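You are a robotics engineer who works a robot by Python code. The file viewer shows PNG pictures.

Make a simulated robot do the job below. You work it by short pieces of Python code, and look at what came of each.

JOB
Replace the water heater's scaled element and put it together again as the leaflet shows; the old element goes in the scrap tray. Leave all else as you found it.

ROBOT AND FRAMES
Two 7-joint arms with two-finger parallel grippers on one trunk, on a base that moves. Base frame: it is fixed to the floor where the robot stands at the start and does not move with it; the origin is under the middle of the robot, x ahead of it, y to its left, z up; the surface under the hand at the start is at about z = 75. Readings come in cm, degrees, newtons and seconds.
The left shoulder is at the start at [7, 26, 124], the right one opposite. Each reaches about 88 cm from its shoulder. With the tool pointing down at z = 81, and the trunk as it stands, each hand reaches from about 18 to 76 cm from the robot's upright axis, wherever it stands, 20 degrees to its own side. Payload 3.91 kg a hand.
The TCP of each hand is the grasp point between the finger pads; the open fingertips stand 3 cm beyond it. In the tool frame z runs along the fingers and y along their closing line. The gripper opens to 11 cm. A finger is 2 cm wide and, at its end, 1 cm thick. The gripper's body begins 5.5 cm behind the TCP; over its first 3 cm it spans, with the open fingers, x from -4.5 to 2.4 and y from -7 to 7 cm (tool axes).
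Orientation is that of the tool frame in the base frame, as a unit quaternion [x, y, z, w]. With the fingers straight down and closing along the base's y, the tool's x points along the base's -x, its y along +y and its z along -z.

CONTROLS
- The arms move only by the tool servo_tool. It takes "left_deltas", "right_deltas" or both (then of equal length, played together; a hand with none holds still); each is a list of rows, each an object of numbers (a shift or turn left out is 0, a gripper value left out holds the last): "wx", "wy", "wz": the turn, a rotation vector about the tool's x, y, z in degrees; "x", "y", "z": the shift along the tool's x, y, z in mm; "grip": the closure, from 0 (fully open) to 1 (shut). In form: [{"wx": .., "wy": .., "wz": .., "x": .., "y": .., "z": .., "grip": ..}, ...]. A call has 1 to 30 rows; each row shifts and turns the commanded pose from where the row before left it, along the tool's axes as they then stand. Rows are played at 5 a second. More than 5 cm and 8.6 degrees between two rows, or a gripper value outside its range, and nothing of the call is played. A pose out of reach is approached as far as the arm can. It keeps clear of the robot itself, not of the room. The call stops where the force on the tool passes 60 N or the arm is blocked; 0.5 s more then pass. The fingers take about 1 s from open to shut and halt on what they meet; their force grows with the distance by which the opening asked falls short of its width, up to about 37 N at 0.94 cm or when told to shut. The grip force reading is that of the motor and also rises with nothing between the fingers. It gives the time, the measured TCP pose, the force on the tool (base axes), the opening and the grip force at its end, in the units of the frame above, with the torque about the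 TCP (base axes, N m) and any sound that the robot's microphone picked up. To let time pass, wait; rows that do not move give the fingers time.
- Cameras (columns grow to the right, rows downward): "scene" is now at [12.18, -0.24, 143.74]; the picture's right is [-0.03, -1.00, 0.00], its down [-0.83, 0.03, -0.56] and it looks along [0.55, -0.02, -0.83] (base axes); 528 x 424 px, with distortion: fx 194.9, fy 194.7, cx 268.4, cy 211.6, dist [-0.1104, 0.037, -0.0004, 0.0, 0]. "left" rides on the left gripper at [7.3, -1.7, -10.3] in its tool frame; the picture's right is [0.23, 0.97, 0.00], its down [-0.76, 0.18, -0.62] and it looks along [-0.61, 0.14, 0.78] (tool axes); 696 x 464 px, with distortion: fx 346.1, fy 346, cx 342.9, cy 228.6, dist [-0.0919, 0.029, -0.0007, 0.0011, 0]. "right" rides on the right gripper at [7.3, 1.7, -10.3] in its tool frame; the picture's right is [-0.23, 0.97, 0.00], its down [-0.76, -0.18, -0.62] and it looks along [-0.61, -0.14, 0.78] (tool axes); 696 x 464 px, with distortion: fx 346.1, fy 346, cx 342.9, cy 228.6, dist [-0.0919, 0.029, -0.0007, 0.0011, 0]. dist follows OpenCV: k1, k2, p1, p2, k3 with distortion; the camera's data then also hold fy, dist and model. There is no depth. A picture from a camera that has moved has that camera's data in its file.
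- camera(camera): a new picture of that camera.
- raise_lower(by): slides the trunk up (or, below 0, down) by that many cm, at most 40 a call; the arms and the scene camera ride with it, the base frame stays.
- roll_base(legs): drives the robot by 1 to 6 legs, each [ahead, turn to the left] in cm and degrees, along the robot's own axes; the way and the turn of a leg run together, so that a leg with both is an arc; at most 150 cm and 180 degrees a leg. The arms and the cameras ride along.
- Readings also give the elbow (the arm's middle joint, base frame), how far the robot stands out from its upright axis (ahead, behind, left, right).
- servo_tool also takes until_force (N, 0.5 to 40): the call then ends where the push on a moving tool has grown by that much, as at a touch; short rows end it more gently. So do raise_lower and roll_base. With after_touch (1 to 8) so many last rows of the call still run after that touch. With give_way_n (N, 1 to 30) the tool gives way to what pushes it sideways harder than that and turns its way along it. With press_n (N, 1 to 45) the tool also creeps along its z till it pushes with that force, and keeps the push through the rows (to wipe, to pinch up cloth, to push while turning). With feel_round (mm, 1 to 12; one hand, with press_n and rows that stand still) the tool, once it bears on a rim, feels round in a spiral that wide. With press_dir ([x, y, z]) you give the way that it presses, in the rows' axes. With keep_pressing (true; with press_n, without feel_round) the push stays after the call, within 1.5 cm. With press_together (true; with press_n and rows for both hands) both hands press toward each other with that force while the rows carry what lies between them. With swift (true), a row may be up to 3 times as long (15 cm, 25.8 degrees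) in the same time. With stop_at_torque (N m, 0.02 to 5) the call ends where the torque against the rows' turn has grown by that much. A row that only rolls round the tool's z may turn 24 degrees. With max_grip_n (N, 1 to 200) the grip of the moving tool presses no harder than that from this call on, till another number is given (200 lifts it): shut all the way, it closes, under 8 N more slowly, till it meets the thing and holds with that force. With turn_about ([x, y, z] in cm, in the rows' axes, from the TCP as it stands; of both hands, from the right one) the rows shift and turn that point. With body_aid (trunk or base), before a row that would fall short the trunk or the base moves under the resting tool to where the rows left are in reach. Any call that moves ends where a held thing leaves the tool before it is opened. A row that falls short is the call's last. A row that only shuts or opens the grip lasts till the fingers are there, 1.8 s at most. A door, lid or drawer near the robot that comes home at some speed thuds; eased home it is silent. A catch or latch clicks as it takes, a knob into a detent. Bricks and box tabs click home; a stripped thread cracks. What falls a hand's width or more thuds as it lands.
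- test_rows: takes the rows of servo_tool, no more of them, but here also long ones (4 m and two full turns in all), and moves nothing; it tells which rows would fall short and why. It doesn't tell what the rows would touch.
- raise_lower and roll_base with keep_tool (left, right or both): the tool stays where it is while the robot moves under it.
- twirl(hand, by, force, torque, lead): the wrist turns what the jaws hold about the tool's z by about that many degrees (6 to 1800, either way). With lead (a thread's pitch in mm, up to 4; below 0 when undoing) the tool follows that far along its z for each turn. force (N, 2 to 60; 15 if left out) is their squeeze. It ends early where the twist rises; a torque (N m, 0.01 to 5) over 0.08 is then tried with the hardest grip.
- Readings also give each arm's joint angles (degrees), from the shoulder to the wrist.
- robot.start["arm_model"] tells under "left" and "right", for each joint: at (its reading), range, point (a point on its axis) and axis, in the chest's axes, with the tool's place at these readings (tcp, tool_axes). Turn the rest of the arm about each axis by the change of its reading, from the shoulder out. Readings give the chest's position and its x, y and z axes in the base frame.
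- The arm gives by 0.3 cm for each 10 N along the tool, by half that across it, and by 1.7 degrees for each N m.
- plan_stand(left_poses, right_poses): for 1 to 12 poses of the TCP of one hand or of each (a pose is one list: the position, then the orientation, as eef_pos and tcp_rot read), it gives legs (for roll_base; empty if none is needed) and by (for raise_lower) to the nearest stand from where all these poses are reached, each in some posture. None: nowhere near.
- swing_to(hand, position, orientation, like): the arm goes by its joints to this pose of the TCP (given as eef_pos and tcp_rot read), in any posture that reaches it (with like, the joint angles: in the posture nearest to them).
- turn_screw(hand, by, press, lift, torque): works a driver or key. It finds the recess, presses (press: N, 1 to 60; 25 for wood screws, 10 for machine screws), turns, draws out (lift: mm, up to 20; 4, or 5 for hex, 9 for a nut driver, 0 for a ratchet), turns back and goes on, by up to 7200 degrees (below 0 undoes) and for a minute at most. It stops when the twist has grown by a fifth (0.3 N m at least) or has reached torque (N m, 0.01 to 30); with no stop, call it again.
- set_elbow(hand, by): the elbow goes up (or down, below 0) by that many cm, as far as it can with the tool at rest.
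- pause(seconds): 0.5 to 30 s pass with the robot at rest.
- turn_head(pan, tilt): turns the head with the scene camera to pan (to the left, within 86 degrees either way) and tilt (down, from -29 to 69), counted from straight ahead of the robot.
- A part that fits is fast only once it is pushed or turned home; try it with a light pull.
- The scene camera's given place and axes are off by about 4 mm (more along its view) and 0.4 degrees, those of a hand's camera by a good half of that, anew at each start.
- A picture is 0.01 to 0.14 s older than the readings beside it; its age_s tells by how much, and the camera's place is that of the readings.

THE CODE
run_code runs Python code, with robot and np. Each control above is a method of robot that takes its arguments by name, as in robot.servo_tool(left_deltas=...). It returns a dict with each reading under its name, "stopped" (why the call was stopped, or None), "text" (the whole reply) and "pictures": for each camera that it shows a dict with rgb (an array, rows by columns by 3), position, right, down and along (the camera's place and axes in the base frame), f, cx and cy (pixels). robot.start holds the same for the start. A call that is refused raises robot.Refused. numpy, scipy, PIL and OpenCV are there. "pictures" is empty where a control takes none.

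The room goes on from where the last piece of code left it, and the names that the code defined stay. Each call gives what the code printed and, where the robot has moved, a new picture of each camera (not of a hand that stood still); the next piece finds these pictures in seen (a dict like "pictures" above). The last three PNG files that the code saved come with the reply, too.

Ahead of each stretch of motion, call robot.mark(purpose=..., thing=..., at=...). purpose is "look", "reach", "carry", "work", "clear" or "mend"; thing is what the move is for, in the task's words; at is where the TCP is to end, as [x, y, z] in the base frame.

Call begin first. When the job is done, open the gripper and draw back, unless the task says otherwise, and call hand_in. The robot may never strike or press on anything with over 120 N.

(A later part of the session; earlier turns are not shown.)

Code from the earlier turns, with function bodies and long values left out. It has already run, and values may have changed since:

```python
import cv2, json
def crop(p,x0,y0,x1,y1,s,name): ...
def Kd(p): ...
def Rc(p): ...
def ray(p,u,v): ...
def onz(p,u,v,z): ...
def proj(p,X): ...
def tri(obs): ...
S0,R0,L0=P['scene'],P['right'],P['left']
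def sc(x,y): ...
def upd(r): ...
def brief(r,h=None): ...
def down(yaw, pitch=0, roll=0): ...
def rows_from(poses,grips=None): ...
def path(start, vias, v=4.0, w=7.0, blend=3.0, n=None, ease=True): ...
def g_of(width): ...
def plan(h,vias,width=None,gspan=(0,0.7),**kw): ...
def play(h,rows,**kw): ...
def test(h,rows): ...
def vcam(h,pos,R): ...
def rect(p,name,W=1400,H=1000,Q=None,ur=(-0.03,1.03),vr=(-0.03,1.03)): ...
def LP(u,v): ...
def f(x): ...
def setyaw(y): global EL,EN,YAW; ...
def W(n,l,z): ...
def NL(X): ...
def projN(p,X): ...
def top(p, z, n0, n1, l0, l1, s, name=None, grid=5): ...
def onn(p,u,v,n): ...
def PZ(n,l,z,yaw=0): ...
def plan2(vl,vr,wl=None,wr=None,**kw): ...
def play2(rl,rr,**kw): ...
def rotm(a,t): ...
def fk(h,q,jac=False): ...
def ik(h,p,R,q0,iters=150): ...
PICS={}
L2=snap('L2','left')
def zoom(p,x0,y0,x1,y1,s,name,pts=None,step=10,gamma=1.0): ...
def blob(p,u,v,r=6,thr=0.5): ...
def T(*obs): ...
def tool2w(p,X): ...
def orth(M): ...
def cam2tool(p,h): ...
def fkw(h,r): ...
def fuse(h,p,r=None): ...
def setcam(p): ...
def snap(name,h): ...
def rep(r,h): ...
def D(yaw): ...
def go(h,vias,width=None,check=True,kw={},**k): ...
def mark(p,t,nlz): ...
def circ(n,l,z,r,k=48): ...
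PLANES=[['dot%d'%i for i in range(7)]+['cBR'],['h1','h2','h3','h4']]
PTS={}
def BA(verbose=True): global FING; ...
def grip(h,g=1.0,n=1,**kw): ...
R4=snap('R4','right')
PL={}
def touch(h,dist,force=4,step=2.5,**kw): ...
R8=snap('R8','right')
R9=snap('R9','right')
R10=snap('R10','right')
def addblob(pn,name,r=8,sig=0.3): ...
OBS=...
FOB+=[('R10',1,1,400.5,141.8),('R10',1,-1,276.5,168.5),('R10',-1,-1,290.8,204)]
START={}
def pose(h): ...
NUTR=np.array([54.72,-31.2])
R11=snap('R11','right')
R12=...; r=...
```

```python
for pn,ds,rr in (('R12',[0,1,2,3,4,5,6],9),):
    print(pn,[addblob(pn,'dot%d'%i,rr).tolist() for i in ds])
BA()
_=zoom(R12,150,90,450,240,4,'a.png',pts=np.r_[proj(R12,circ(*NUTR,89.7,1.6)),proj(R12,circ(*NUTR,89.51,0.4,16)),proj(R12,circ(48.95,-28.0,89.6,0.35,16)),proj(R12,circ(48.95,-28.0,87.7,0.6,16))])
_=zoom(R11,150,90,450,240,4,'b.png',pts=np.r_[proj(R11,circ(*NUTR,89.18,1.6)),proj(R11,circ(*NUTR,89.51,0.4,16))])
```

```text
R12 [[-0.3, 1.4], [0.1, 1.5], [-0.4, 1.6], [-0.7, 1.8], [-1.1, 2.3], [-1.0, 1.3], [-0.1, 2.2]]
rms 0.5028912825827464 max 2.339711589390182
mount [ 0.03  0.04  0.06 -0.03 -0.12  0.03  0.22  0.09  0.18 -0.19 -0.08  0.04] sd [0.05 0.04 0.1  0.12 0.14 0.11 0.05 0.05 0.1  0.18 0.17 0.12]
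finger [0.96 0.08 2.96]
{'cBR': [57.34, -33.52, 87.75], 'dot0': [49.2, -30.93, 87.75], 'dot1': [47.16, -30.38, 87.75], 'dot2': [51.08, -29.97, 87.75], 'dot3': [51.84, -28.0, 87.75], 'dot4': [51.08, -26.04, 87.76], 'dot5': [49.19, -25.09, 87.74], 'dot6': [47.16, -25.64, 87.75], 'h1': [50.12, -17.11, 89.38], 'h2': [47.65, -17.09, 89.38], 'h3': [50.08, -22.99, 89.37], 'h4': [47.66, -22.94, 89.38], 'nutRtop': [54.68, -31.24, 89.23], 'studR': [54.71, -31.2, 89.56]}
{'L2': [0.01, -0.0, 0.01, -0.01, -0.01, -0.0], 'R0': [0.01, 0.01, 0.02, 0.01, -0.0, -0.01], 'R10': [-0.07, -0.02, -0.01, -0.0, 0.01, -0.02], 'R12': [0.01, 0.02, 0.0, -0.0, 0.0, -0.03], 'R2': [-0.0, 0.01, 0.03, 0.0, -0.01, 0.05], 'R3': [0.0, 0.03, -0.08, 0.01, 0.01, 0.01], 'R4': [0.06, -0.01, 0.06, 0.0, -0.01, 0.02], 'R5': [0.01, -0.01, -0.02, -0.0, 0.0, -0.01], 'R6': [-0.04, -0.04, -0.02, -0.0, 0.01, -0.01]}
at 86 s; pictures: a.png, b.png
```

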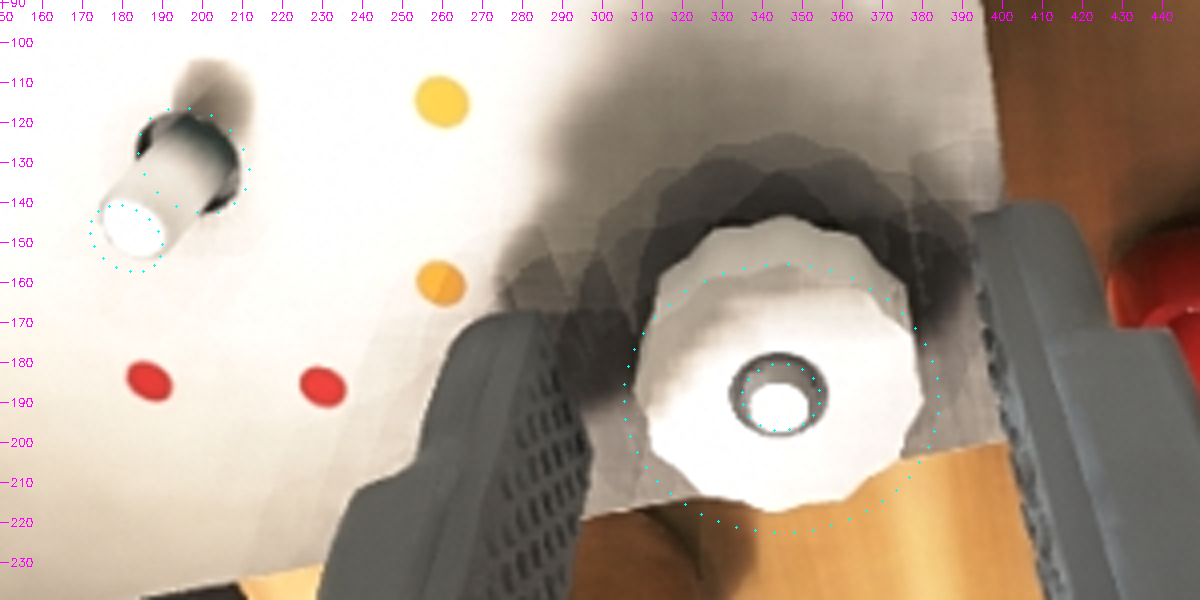

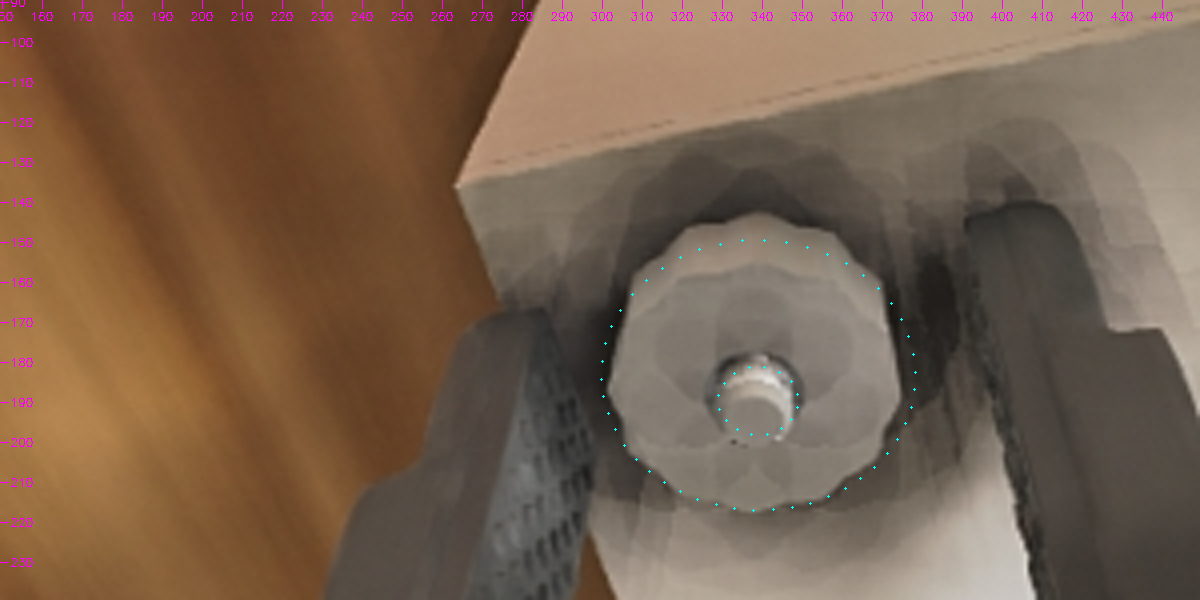

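```python
r=upd(robot.twirl(hand='right',by=-1440,force=20,lead=-1.5));rep(r,'right');print(r['text'][-300:])
R13=snap('R13','right')
_=zoom(R13,150,90,450,240,4,'a.png')
```

```text
right nlz [ 54.81 -31.22  92.25] tilt [-0.79  0.06] yaw -29.3 F [-0.57  0.92 -0.1 ] T [-0.06  0.05 -0.02] w 2.9 gf 17.2 q7 -155.2 t 142.3 stopped: it has come off its thread and is still held {'fingers rolled': -780.0, 'strokes': 5}
: [11.7, -15.35, 27.7]
stands out: [54.9, 28.4, 44.1, 42.8]
chest position: [11.85, -15.54, 123.91]
chest axes: [[0.8866, 0.4626, -0.0001], [-0.4626, 0.8866, 0.0], [0.0001, 0.0, 1.0]]
head pan, tilt: [-1.9, 56.3]
fingers rolled: -780.0
strokes: 5
stopped: it has come off its thread and is still held
at 142 s; pictures: scene, right, a.png
```

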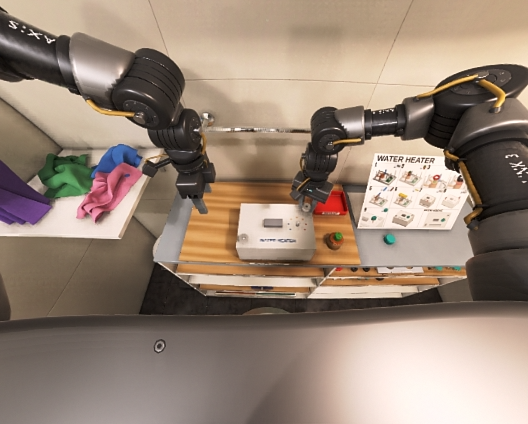

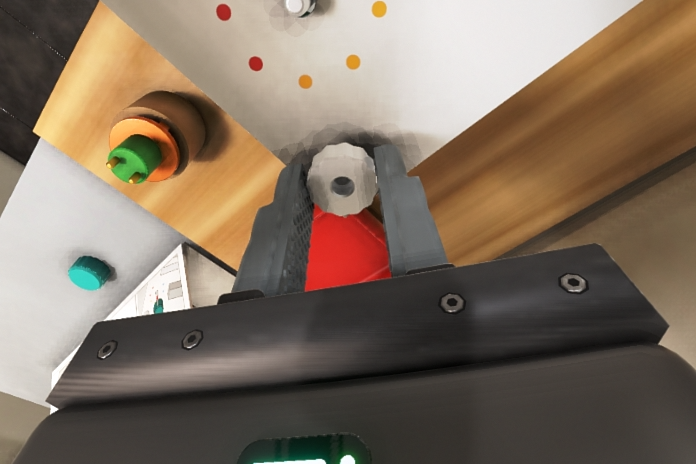

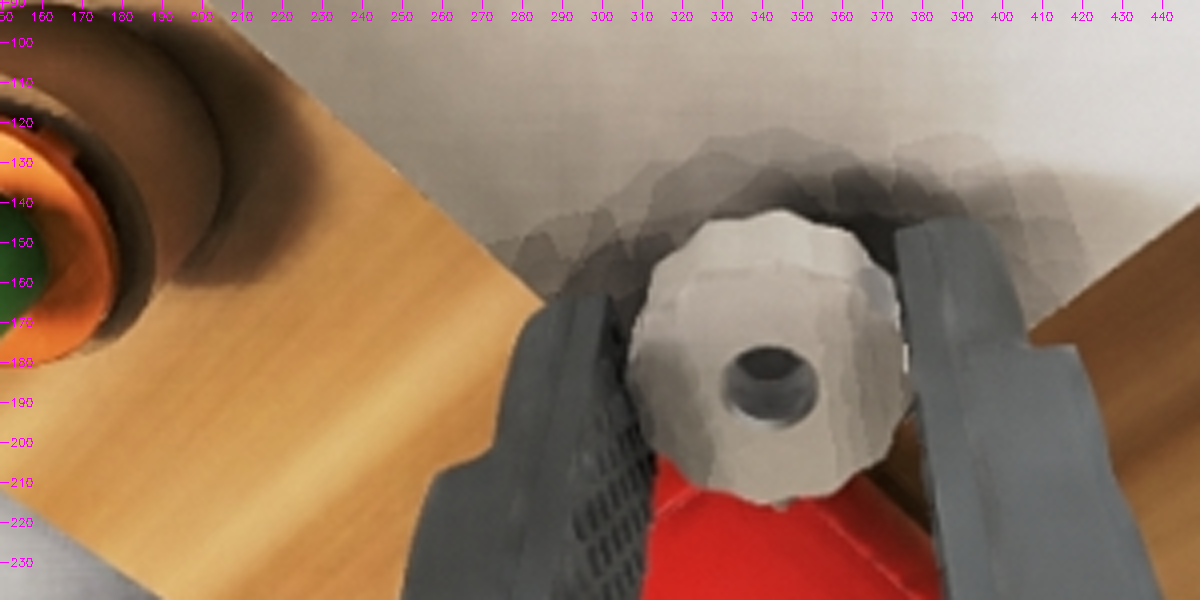

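```python
mark('carry','rear right cover nut',(49.5,-60.5,78.5))
r=go('right',[(54.75,-31.2,95.5,-30),(52,-42,95,-55),(49.5,-56,90,-85),(49.5,-60.5,84,-90),(49.5,-60.5,79.8,-90)],v=4.2,blend=2.0)
R14=snap('R14','right')
r=touch('right',2.2)
R15=snap('R15','right');PL['nutR']=NL(R15['tp'])
```

```text
right nlz [ 49.41 -60.7   79.86] tilt [0.12 0.06] yaw -90.0 F [-0.46  0.43 -0.2 ] T [0.01 0.   0.01] w 2.9 gf 28.8 q7 -135.8 t 145.9 stopped: None {}
right nlz [ 49.49 -60.43  78.5 ] tilt [0.01 0.12] yaw -90.0 F [ 0.55 -0.25 -1.2 ] T [ 0.02 -0.01 -0.04] w 2.9 gf 28.9 q7 -135.8 t 147.8 stopped: stopped in row 7 (right hand): the force on the tool changed by as much as was asked; the commanded pose now lies on the row's line, as far along as the tool got {'stopped in row 7 (right hand)': "the force on the tool changed by as much as was asked; the commanded pose now lies on the row's line, as far along as the tool got"}
at 148 s; pictures: scene, right
```

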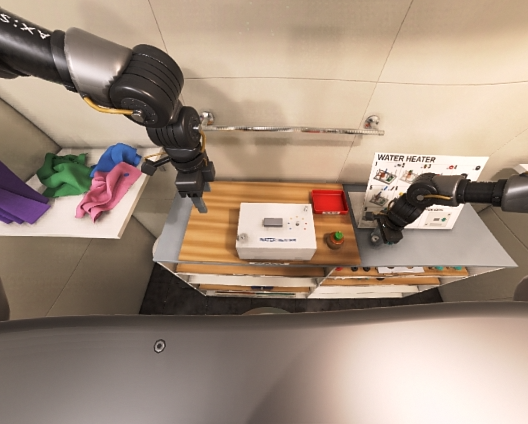

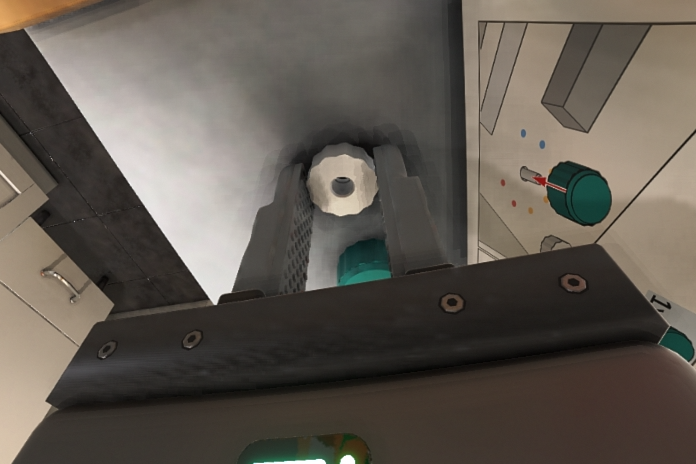

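```python
def V(vias): return [(W(*v[:3]),D(v[3]) if np.isscalar(v[3]) else v[3]) for v in vias]
def go2(vl,vr,wl=None,wr=None,**k):
    rl,rr=plan2(V(vl),V(vr),wl,wr,**k)
    t=robot.test_rows(left_deltas=rl[:30],right_deltas=rr[:30])['text']
    if 'short' in t: raise Exception(t)
    r=play2(rl,rr);rep(r,'left');rep(r,'right');return r
mark('clear','rear right cover nut',(48,-47,99))
r=play('right',[{'grip':g_of(4.4)}]);R16=snap('R16','right')
mark('reach','front left cover nut',(43.1,-10.85,91))
r=go2([(43.2,-9,98,-170),(43.1,-10.85,94.5,-180)],[(49.5,-60.5,85,-90),(48.5,-54,93,180),(48,-47,99,90)],5.2,None,w=8.2,ease=False)
L3=snap('L3','left');R17=snap('R17','right')
_=zoom(L3,150,10,550,260,3,'a.png')
```

```text
left nlz [ 43.04 -10.97  94.62] tilt [-0.33  0.07] yaw -179.9 F [0.03 0.54 0.1 ] T [0.02 0.01 0.01] w 5.33 gf 0.0 q7 20.7 t 153.7 stopped: None {}
right nlz [ 47.88 -46.95  99.1 ] tilt [ 0.1  -0.04] yaw 89.8 F [-0.63  0.07  0.3 ] T [-0.01 -0.    0.01] w 4.4 gf 0.0 q7 83.2 t 153.7 stopped: None {}
at 154 s; pictures: scene, right, left, a.png
```

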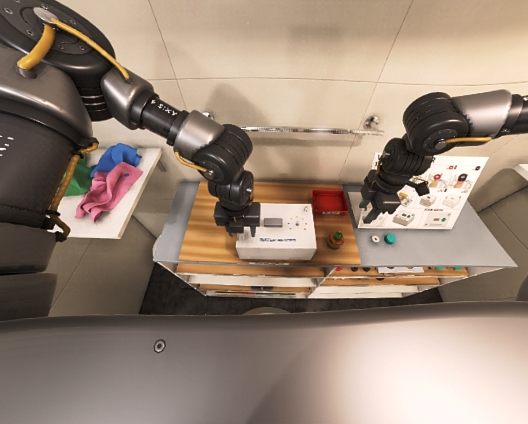

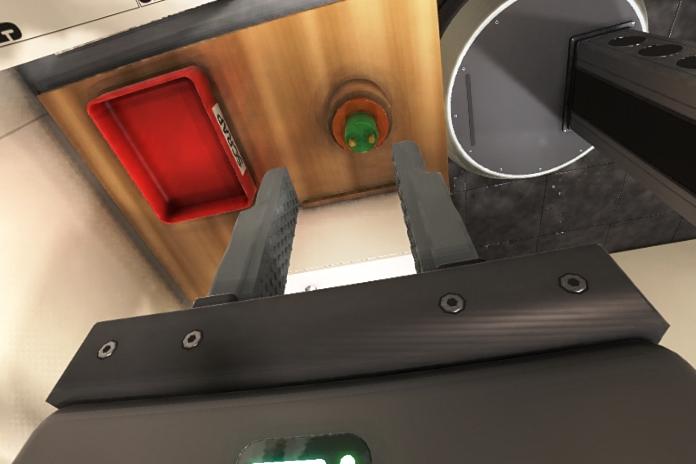

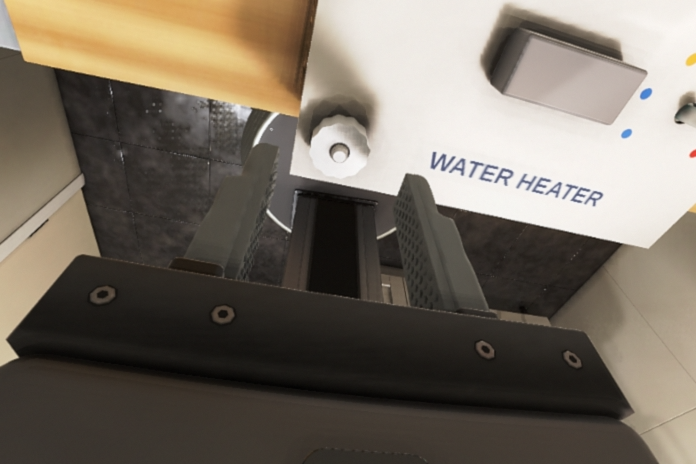

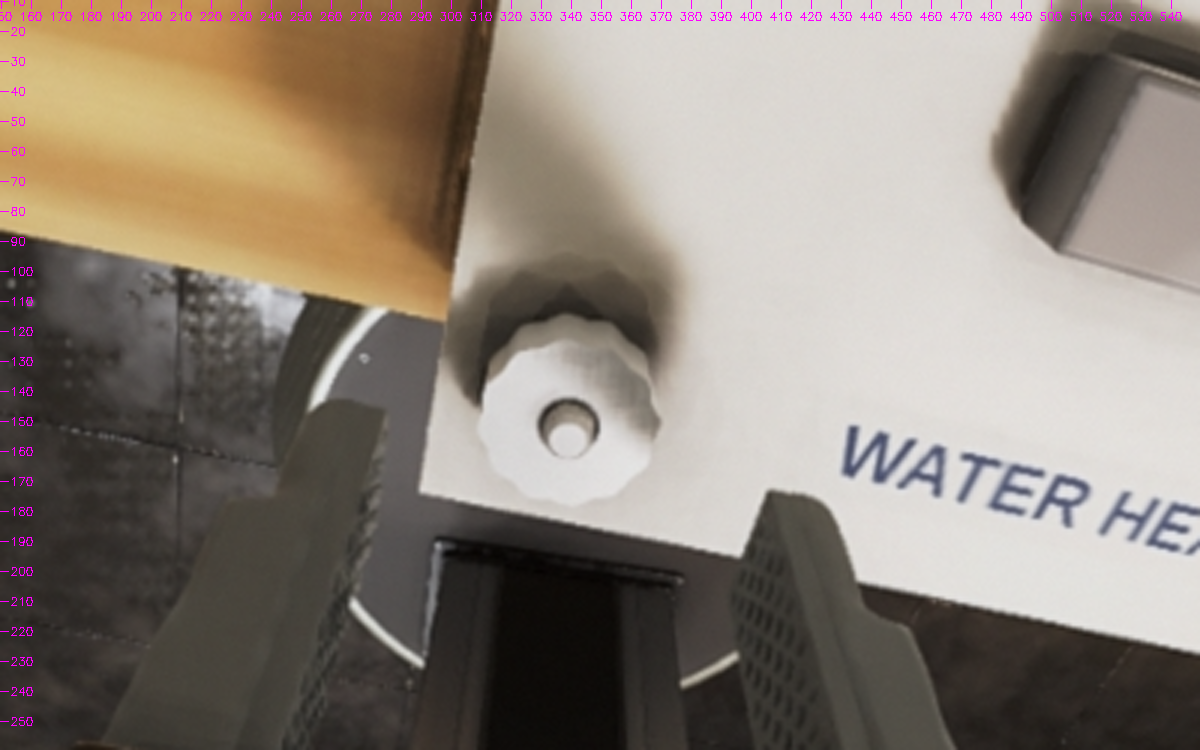

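```python
print([addblob('L3','dot%d'%i,8).tolist() for i in (5,6)])
_=zoom(L3,480,10,696,260,4,'a.png',pts=proj(L3,[W(*PTS[k]) for k in('h1','h2','h3','h4')]))
OBS+=[('L3','cFL',289,173.7,0.6),('L2','cFL',240.3,142.3,0.8),('L3','studL',338.8,156,0.6),('L3','cFR',648.5,248.5,0.8),('R10','cFR',635.5,33,0.8),('R2','cBL',322.3,280.3,0.7),('L0','cBL',247,16,1.5)]
PLANES[0]+=['cFL','cFR','cBL'];PLANES.append(['studR','studL'])
FOB+=[('L3',1,1,405.7,173),('L3',-1,1,393.3,208),('L3',1,-1,278.3,146)]
BA()
```

```text
[[3.8, 0.4], [3.3, 0.5]]
rms 0.48908011293200027 max 2.3534212789179305
mount [ 0.03  0.04  0.06 -0.04 -0.11  0.04  0.23  0.12  0.2  -0.07 -0.18  0.04] sd [0.04 0.04 0.1  0.11 0.13 0.1  0.05 0.04 0.1  0.14 0.14 0.1 ]
finger [0.96 0.08 2.96]
{'cBL': [57.43, -8.63, 87.79], 'cBR': [57.32, -33.53, 87.79], 'cFL': [40.45, -8.59, 87.79], 'cFR': [40.45, -33.52, 87.79], 'dot0': [49.2, -30.94, 87.79], 'dot1': [47.16, -30.39, 87.78], 'dot2': [51.08, -29.98, 87.79], 'dot3': [51.83, -28.02, 87.79], 'dot4': [51.08, -26.06, 87.8], 'dot5': [49.2, -25.11, 87.79], 'dot6': [47.16, -25.66, 87.79], 'h1': [50.12, -17.13, 89.42], 'h2': [47.65, -17.12, 89.42], 'h3': [50.08, -23.02, 89.41], 'h4': [47.66, -22.96, 89.42], 'nutRtop': [54.67, -31.25, 89.26], 'studL': [43.05, -10.88, 89.59], 'studR': [54.71, -31.21, 89.59]}
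{'L0': [-0.0, -0.0, 0.0, -0.0, 0.0, 0.0], 'L2': [0.03, -0.0, 0.01, -0.01, -0.01, 0.01], 'L3': [-0.04, 0.04, -0.03, 0.01, 0.01, 0.0], 'R0': [0.02, 0.01, 0.02, 0.01, -0.0, -0.01], 'R10': [-0.07, -0.02, -0.01, -0.0, 0.01, -0.02], 'R12': [0.01, -0.01, 0.01, -0.01, 0.0, -0.02], 'R2': [-0.0, 0.01, 0.02, 0.0, -0.01, 0.05], 'R3': [0.01, 0.03, -0.08, 0.01, 0.0, 0.01], 'R4': [0.06, -0.01, 0.07, 0.0, -0.02, 0.02], 'R5': [0.01, -0.01, -0.01, -0.0, 0.0, -0.01], 'R6': [-0.04, -0.04, -0.02, -0.0, 0.01, -0.01]}
at 154 s; pictures: a.png
```

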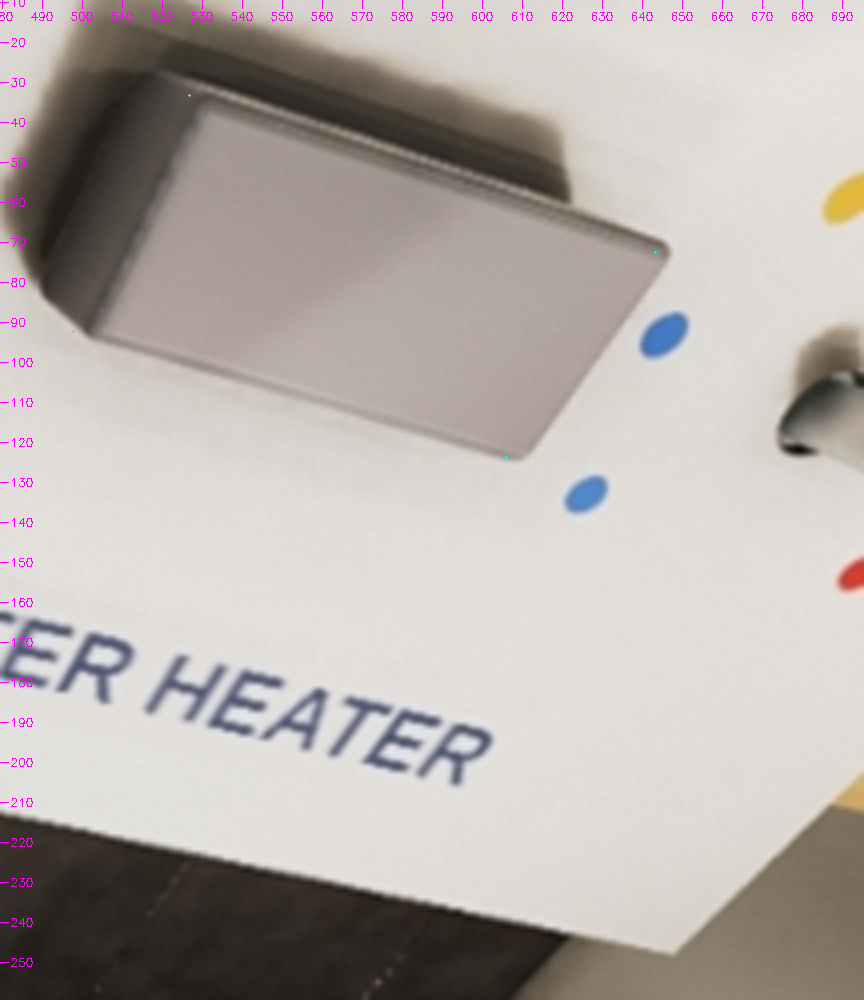

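```python
NUTL=np.array([43.05,-10.88])
START['left']=L3
r=go('left',[(*NUTL,91.05,180)],width=4.4,v=1.6,kw=dict(until_force=6))
L4=snap('L4','left')
if not r['stopped']:
    mark('work','front left cover nut',(*NUTL,92))
    r=upd(robot.twirl(hand='left',by=-1800,force=20,torque=0.8,lead=-1.7));rep(r,'left')
    L5=snap('L5','left')
```

```text
left nlz [ 43.18 -10.76  91.04] tilt [0.12 0.16] yaw -179.9 F [-0.31 -0.19 -0.2 ] T [ 0.01  0.04 -0.03] w 4.42 gf 0.1 q7 18.9 t 155.5 stopped: None {}
left nlz [ 43.23 -10.58  91.57] tilt [-0.37  0.42] yaw -50.5 F [ 0.43  0.46 -0.1 ] T [-0.   -0.03 -0.03] w 4.51 gf 0.2 q7 144.5 t 216.9 stopped: None {'left_mean force': [0.01, -0.01, 0.07], 'right_mean force': [0.18, 0.01, -0.26], 'fingers rolled': -850.0, 'strokes': 6}
at 217 s; pictures: scene, left
```

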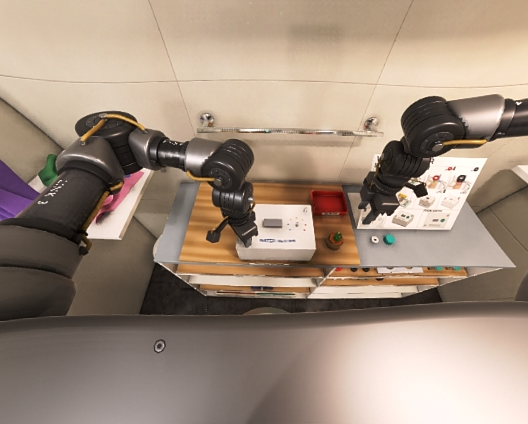

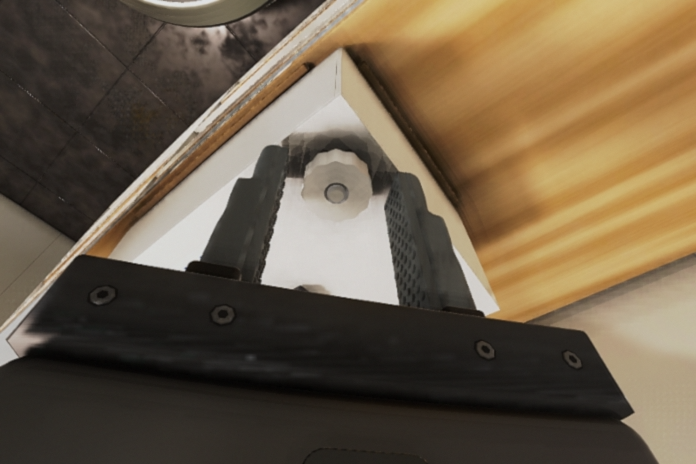

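```python
r=upd(robot.twirl(hand='left',by=-1080,force=20,lead=-1.6));rep(r,'left')
L6=snap('L6','left')
```

```text
left nlz [ 43.16 -10.74  92.48] tilt [-0.76  0.06] yaw -50.4 F [ 0.13  0.05 -0.4 ] T [0.   0.01 0.03] w 2.9 gf 17.3 q7 146.4 t 286.7 stopped: it has come off its thread and is still held {'fingers rolled': -900.0, 'strokes': 6}
at 287 s; pictures: scene, left
```

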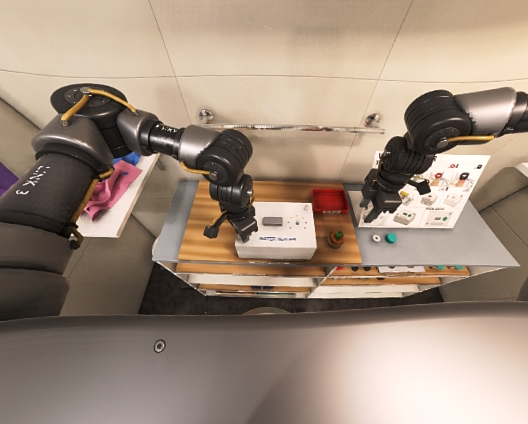

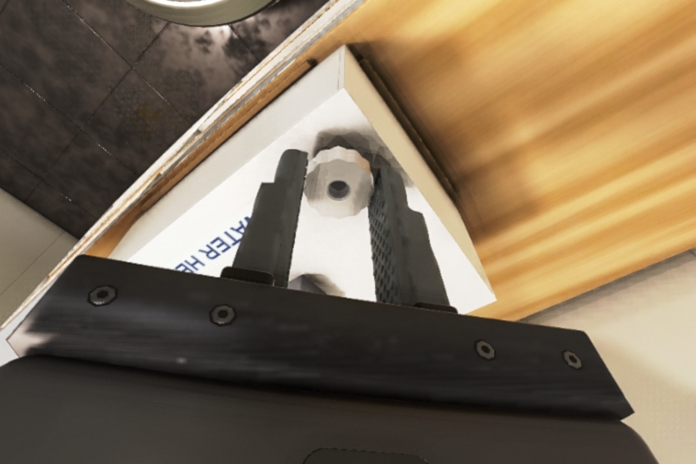

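```python
mark('carry','front left cover nut',(63,-1,78.8))
r=go('left',[(43.15,-10.75,95.8,-51),(52,-2,94,-75),(61,-1,87,-90),(63,-1,83,-90),(63,-1,80.3,-90)],v=4.0,blend=2.0)
L7=snap('L7','left')
r=touch('left',2.6)
L8=snap('L8','left');PL['nutL']=NL(L8['tp'])
```

```text
left nlz [62.97 -0.87 80.65] tilt [0.1  0.02] yaw -89.9 F [0.35 0.28 5.7 ] T [-0.    0.01  0.01] w 2.87 gf 36.1 q7 58.5 t 289.3 stopped: None {}
left nlz [62.98 -0.86 80.65] tilt [-0.02  0.01] yaw -89.9 F [ 1.08 -0.05  0.8 ] T [0.   0.   0.05] w 2.87 gf 35.6 q7 58.5 t 290.2 stopped: stopped in row 2 (left hand): the force on the tool changed by as much as was asked; the commanded pose now lies on the row's line, as far along as the tool got {'stopped in row 2 (left hand)': "the force on the tool changed by as much as was asked; the commanded pose now lies on the row's line, as far along as the tool got"}
at 290 s; pictures: scene, left
```

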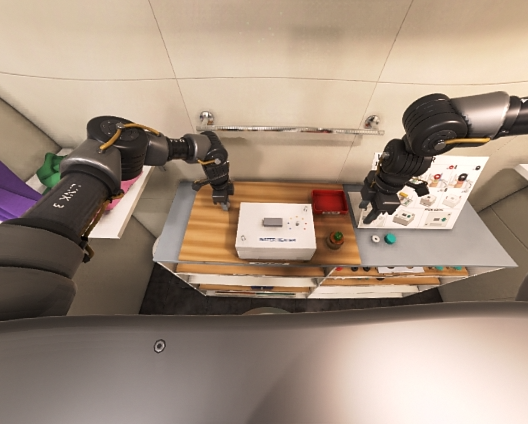

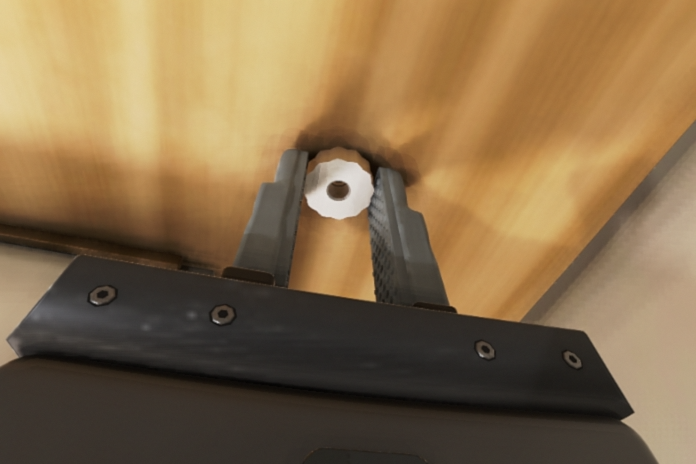

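```python
_=zoom(R13,10,60,250,310,4,'a.png')
_=zoom(R0,250,20,450,120,6,'b.png')
print('board FR',T((R0,272,58),(R13,33,132)))
print('board BR',T((R0,441,263),(R17,37,94)))
print('leaflet',T((R0,342,167),(R13,182,243)))
# wood grain match between two left views
g=lambda im:cv2.GaussianBlur(im.astype(np.float32).mean(2),(0,0),1)-cv2.GaussianBlur(im.astype(np.float32).mean(2),(0,0),12)
for z in np.arange(74.5,78.6,0.5):
    a=g(top(L8,z,58,68,2,6,30,grid=0));b=g(top(L2,z,58,68,2,6,30,grid=0)) if False else g(top(L0,z,58,68,2,6,30,grid=0))
    print(z,round(float(np.corrcoef(a.ravel(),b.ravel())[0,1]),2),end=' | ')
```

```text
board FR (array([ 39.57, -51.87,  76.97]), [0.03, 0.03])
board BR (array([ 76.86, -52.06,  77.04]), [0.04, 0.04])
leaflet (array([ 54.92, -54.57,  75.34]), [0.02, 0.02])
74.5 0.02 | 75.0 0.02 | 75.5 0.02 | 76.0 0.02 | 76.5 0.02 | 77.0 0.02 | 77.5 0.02 | 78.0 0.03 | 78.5 0.03 |
at 290 s; pictures: a.png, b.png
```

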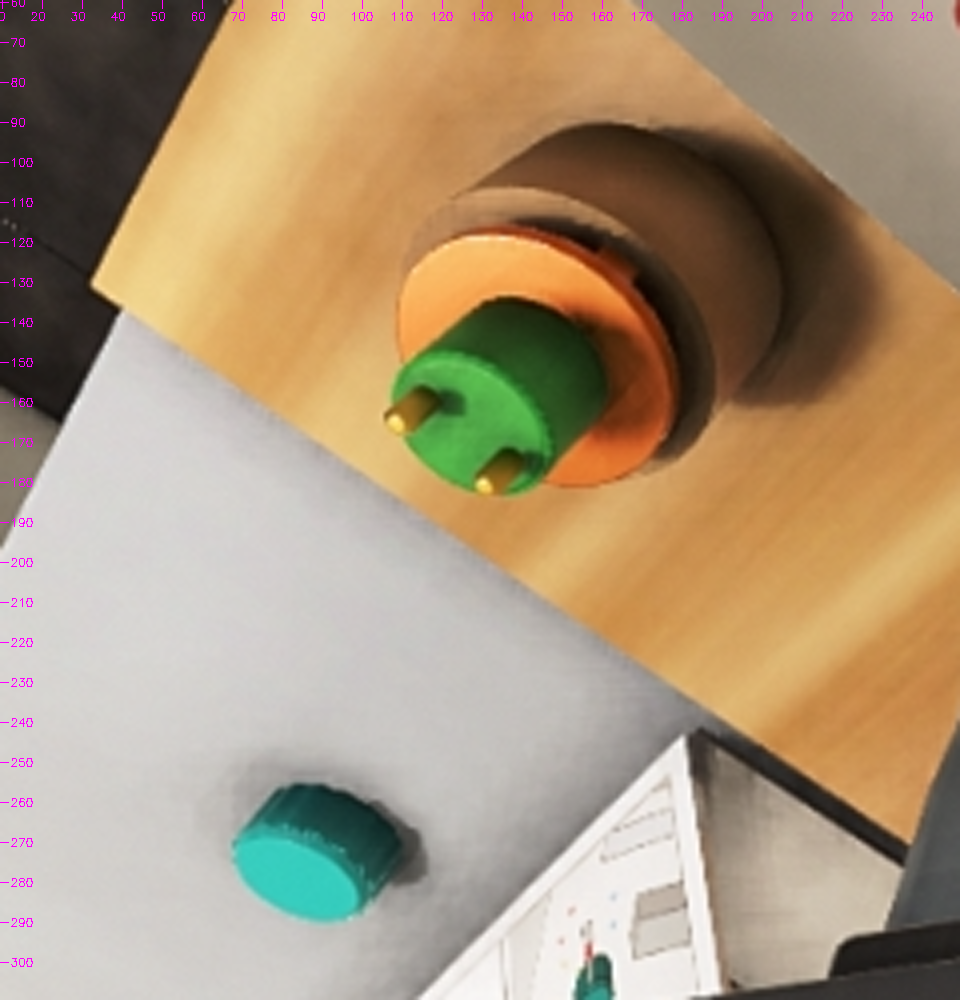

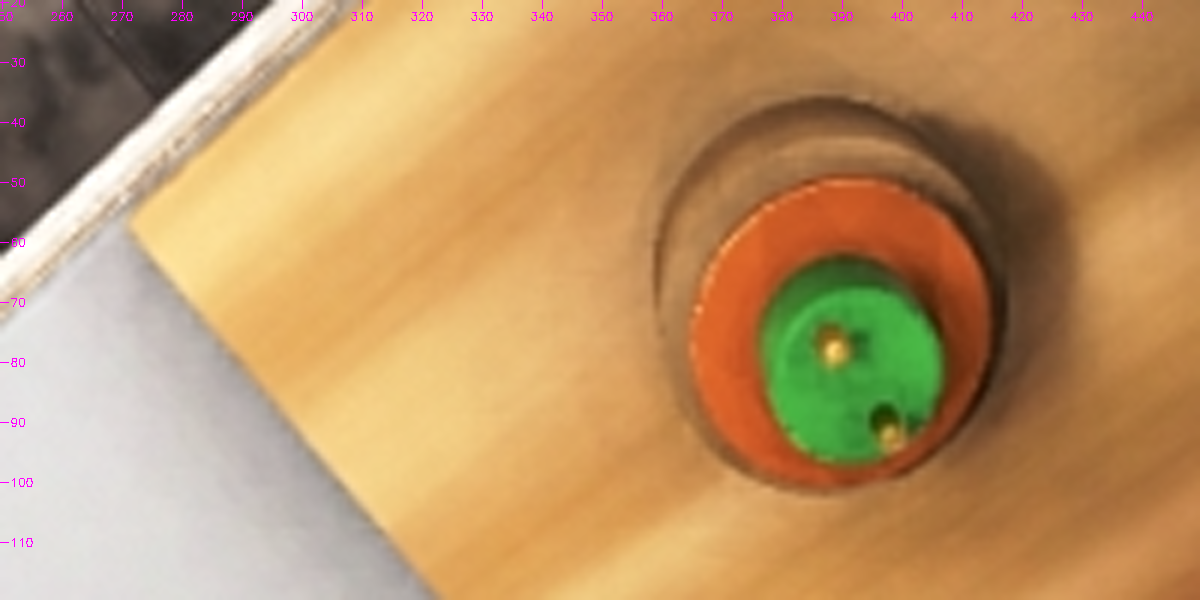

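```python
print(NL(onz(L0,491,142,77.1)),NL(onz(L0,497,0,77.1)))
mark('clear','front left cover nut',(63,-1,86))
r=play('left',[{'grip':g_of(4.4)}]);L9=snap('L9','left')
mark('reach','cover',(48.89,-21,91))
r=go('left',[(63,-1,87,-90),(55,-8,95.5,-90),(49.5,-18,96.5,-90),(48.89,-21,94.5,-90)],v=4.0,blend=2.0)
L10=snap('L10','left')
_=zoom(L10,150,10,550,290,3,'a.png',pts=proj(L10,[W(*PTS[k]) for k in PTS]))
```

```text
[77.35 13.78 77.1 ] [61.57 13.72 77.1 ]
left nlz [ 48.83 -20.86  94.8 ] tilt [-0.02  0.11] yaw -89.9 F [ 0.31 -0.03  0.1 ] T [ 0.    0.01 -0.02] w 4.38 gf 0.1 q7 99.8 t 293.4 stopped: None {}
at 293 s; pictures: scene, left, a.png
```

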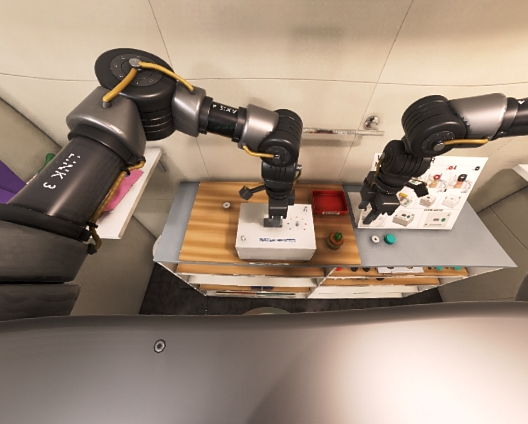

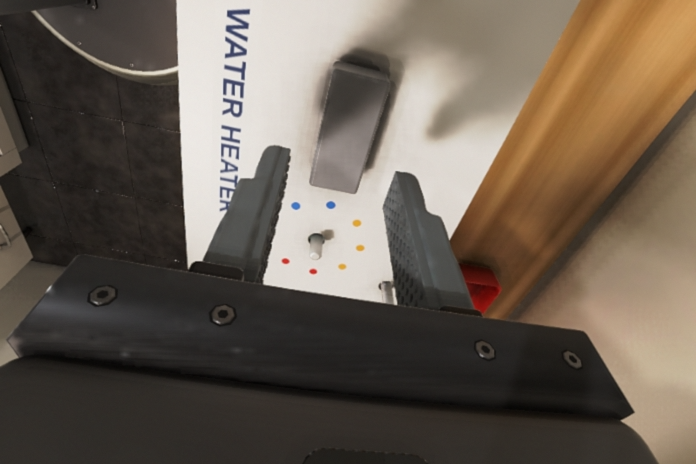

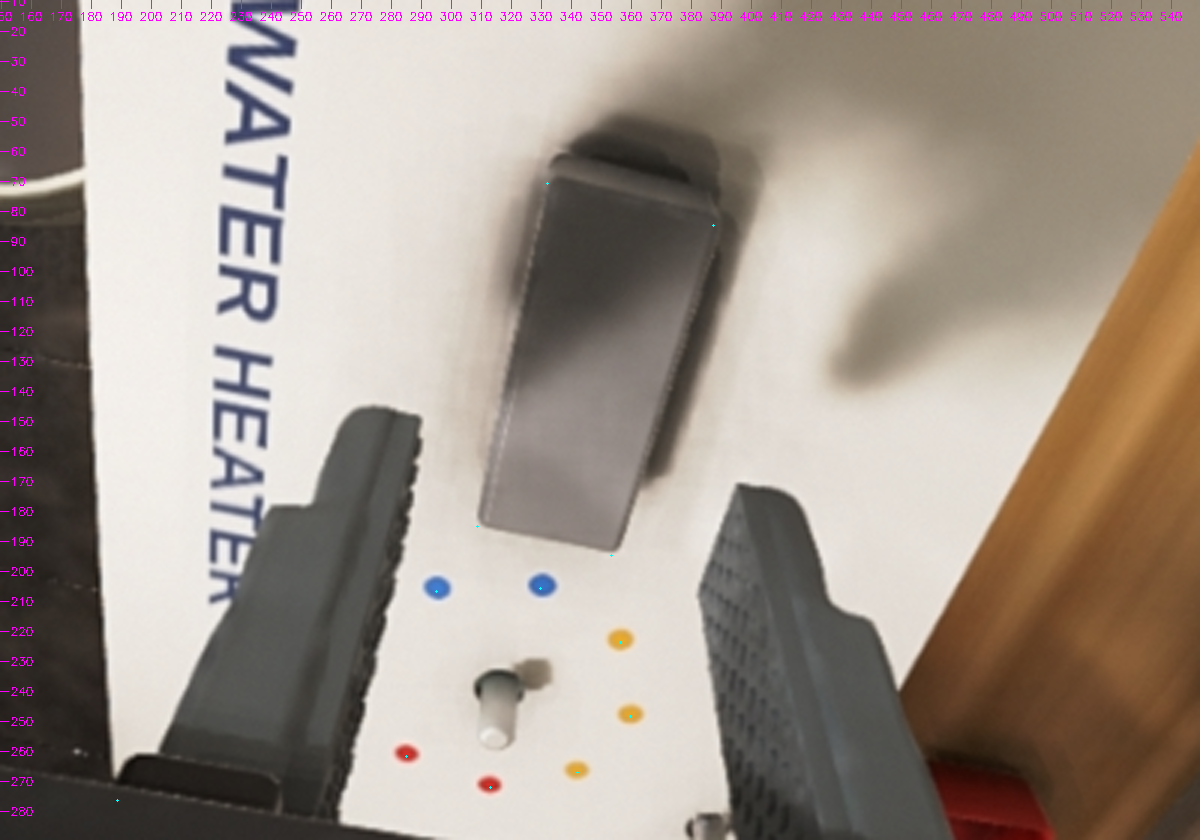

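```python
print([addblob('L10','dot%d'%i,6).tolist() for i in range(7)])
FOB+=[('L10',1,1,395.7,171),('L10',-1,1,382,207),('L10',1,-1,289.8,148.2)]
OBS+=[('L10','shaft',314,255.5,0.6),('R12','shaft',182,146.5,0.6),('R10','shaft',464,186.5,0.7)]
BA()
START['left']=L10
r=go('left',[(48.9,-21.0,91.0,-90)],v=1.6,kw=dict(until_force=6))
L11=snap('L11','left')
if not r['stopped']:
    r=grip('left',1.0,2,max_grip_n=200);L12=snap('L12','left')
```

```text
[[-0.2, -0.9], [-0.0, -1.0], [-0.1, -0.7], [0.0, -0.8], [0.2, -0.9], [0.5, -1.1], [0.4, -1.3]]
rms 0.491042213144257 max 2.3609679383201865
mount [ 0.03  0.05  0.06 -0.03 -0.11  0.09  0.22  0.12  0.21 -0.05 -0.18 -0.04] sd [0.04 0.04 0.1  0.11 0.13 0.09 0.04 0.04 0.1  0.13 0.13 0.09]
finger [0.96 0.08 2.96]
{'cBL': [57.45, -8.63, 87.77], 'cBR': [57.33, -33.54, 87.77], 'cFL': [40.43, -8.59, 87.77], 'cFR': [40.46, -33.51, 87.77], 'dot0': [49.2, -30.93, 87.77], 'dot1': [47.16, -30.38, 87.77], 'dot2': [51.08, -29.98, 87.78], 'dot3': [51.84, -28.02, 87.77], 'dot4': [51.09, -26.05, 87.78], 'dot5': [49.21, -25.1, 87.77], 'dot6': [47.17, -25.64, 87.78], 'h1': [50.13, -17.12, 89.4], 'h2': [47.67, -17.11, 89.41], 'h3': [50.09, -23.01, 89.4], 'h4': [47.68, -22.95, 89.4], 'nutRtop': [54.68, -31.25, 89.25], 'shaft': [48.82, -28.04, 89.25], 'studL': [43.04, -10.87, 89.58], 'studR': [54.71, -31.21, 89.58]}
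{'L0': [0.0, -0.0, 0.0, -0.0, -0.0, 0.0], 'L10': [0.01, -0.04, 0.03, -0.01, -0.0, 0.02], 'L2': [0.02, 0.0, 0.01, -0.0, -0.01, 0.0], 'L3': [-0.05, 0.04, -0.03, 0.01, 0.01, -0.0], 'R0': [0.0, 0.01, 0.02, 0.01, 0.0, -0.01], 'R10': [-0.06, -0.02, -0.01, -0.0, 0.01, -0.02], 'R12': [0.01, 0.0, 0.0, -0.01, -0.0, -0.03], 'R2': [0.0, 0.01, 0.02, 0.0, -0.01, 0.05], 'R3': [0.01, 0.03, -0.08, 0.01, 0.0, 0.0], 'R4': [0.07, -0.0, 0.07, 0.0, -0.02, 0.02], 'R5': [0.01, -0.0, -0.01, -0.0, 0.0, -0.01], 'R6': [-0.03, -0.04, -0.02, -0.0, 0.01, -0.01]}
left nlz [ 49.02 -21.11  90.87] tilt [0.01 0.07] yaw -89.8 F [-0.02  0.45 -0.7 ] T [ 0.02 -0.01 -0.01] w 4.38 gf 0.0 q7 97.9 t 295.3 stopped: None {}
left nlz [ 48.97 -21.14  90.81] tilt [0.03 0.04] yaw -90.2 F [ 1.75 -0.03  0.5 ] T [ 0.03 -0.05  0.07] w 2.6 gf 37.0 q7 97.6 t 296.2 stopped: None {'left_mean force': [0.01, 0.08, 0.31], 'right_mean force': [0.12, -0.15, -0.16]}
at 296 s; pictures: scene, left
```

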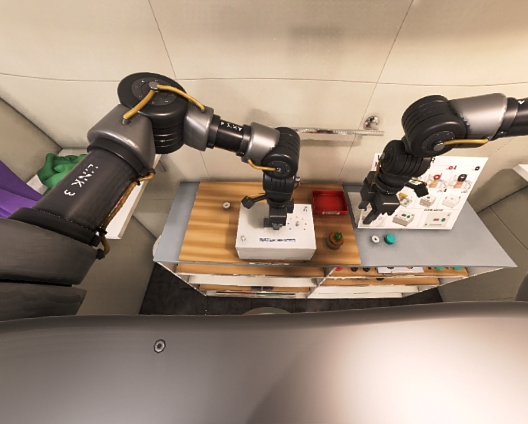

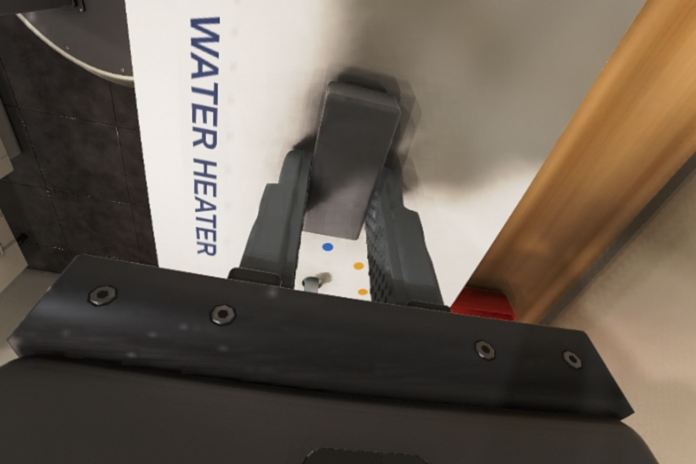

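```python
mark('carry','cover',(50,7,90.5))
r=play('left',[{'z':-3},{'z':-5},{'z':-6},{'z':-8},{'z':-8}],until_force=20);rep(r,'left')
L13=snap('L13','left')
if not r['stopped']:
    r=go('left',[(48.95,-21.1,104.8,-90)],v=2.2)
    L14=snap('L14','left');S3=snap('S3','scene');R18=snap('R18','right')
    _=zoom(S3,210,170,350,280,8,'a.png');_=zoom(R18,270,170,440,300,6,'b.png')
```

```text
left nlz [ 48.97 -21.25  93.77] tilt [-0.02  0.08] yaw -90.3 F [ 0.41 -0.3  -2.9 ] T [0.   0.   0.03] w 2.55 gf 37.0 q7 99.0 t 298.0 stopped: None {}
left nlz [ 48.89 -21.08 104.9 ] tilt [-0.1  0.1] yaw -89.8 F [-0.26 -0.32 -3.5 ] T [ 0.   -0.01  0.  ] w 2.55 gf 36.5 q7 101.8 t 300.0 stopped: None {}
at 300 s; pictures: scene, left, a.png, b.png
```

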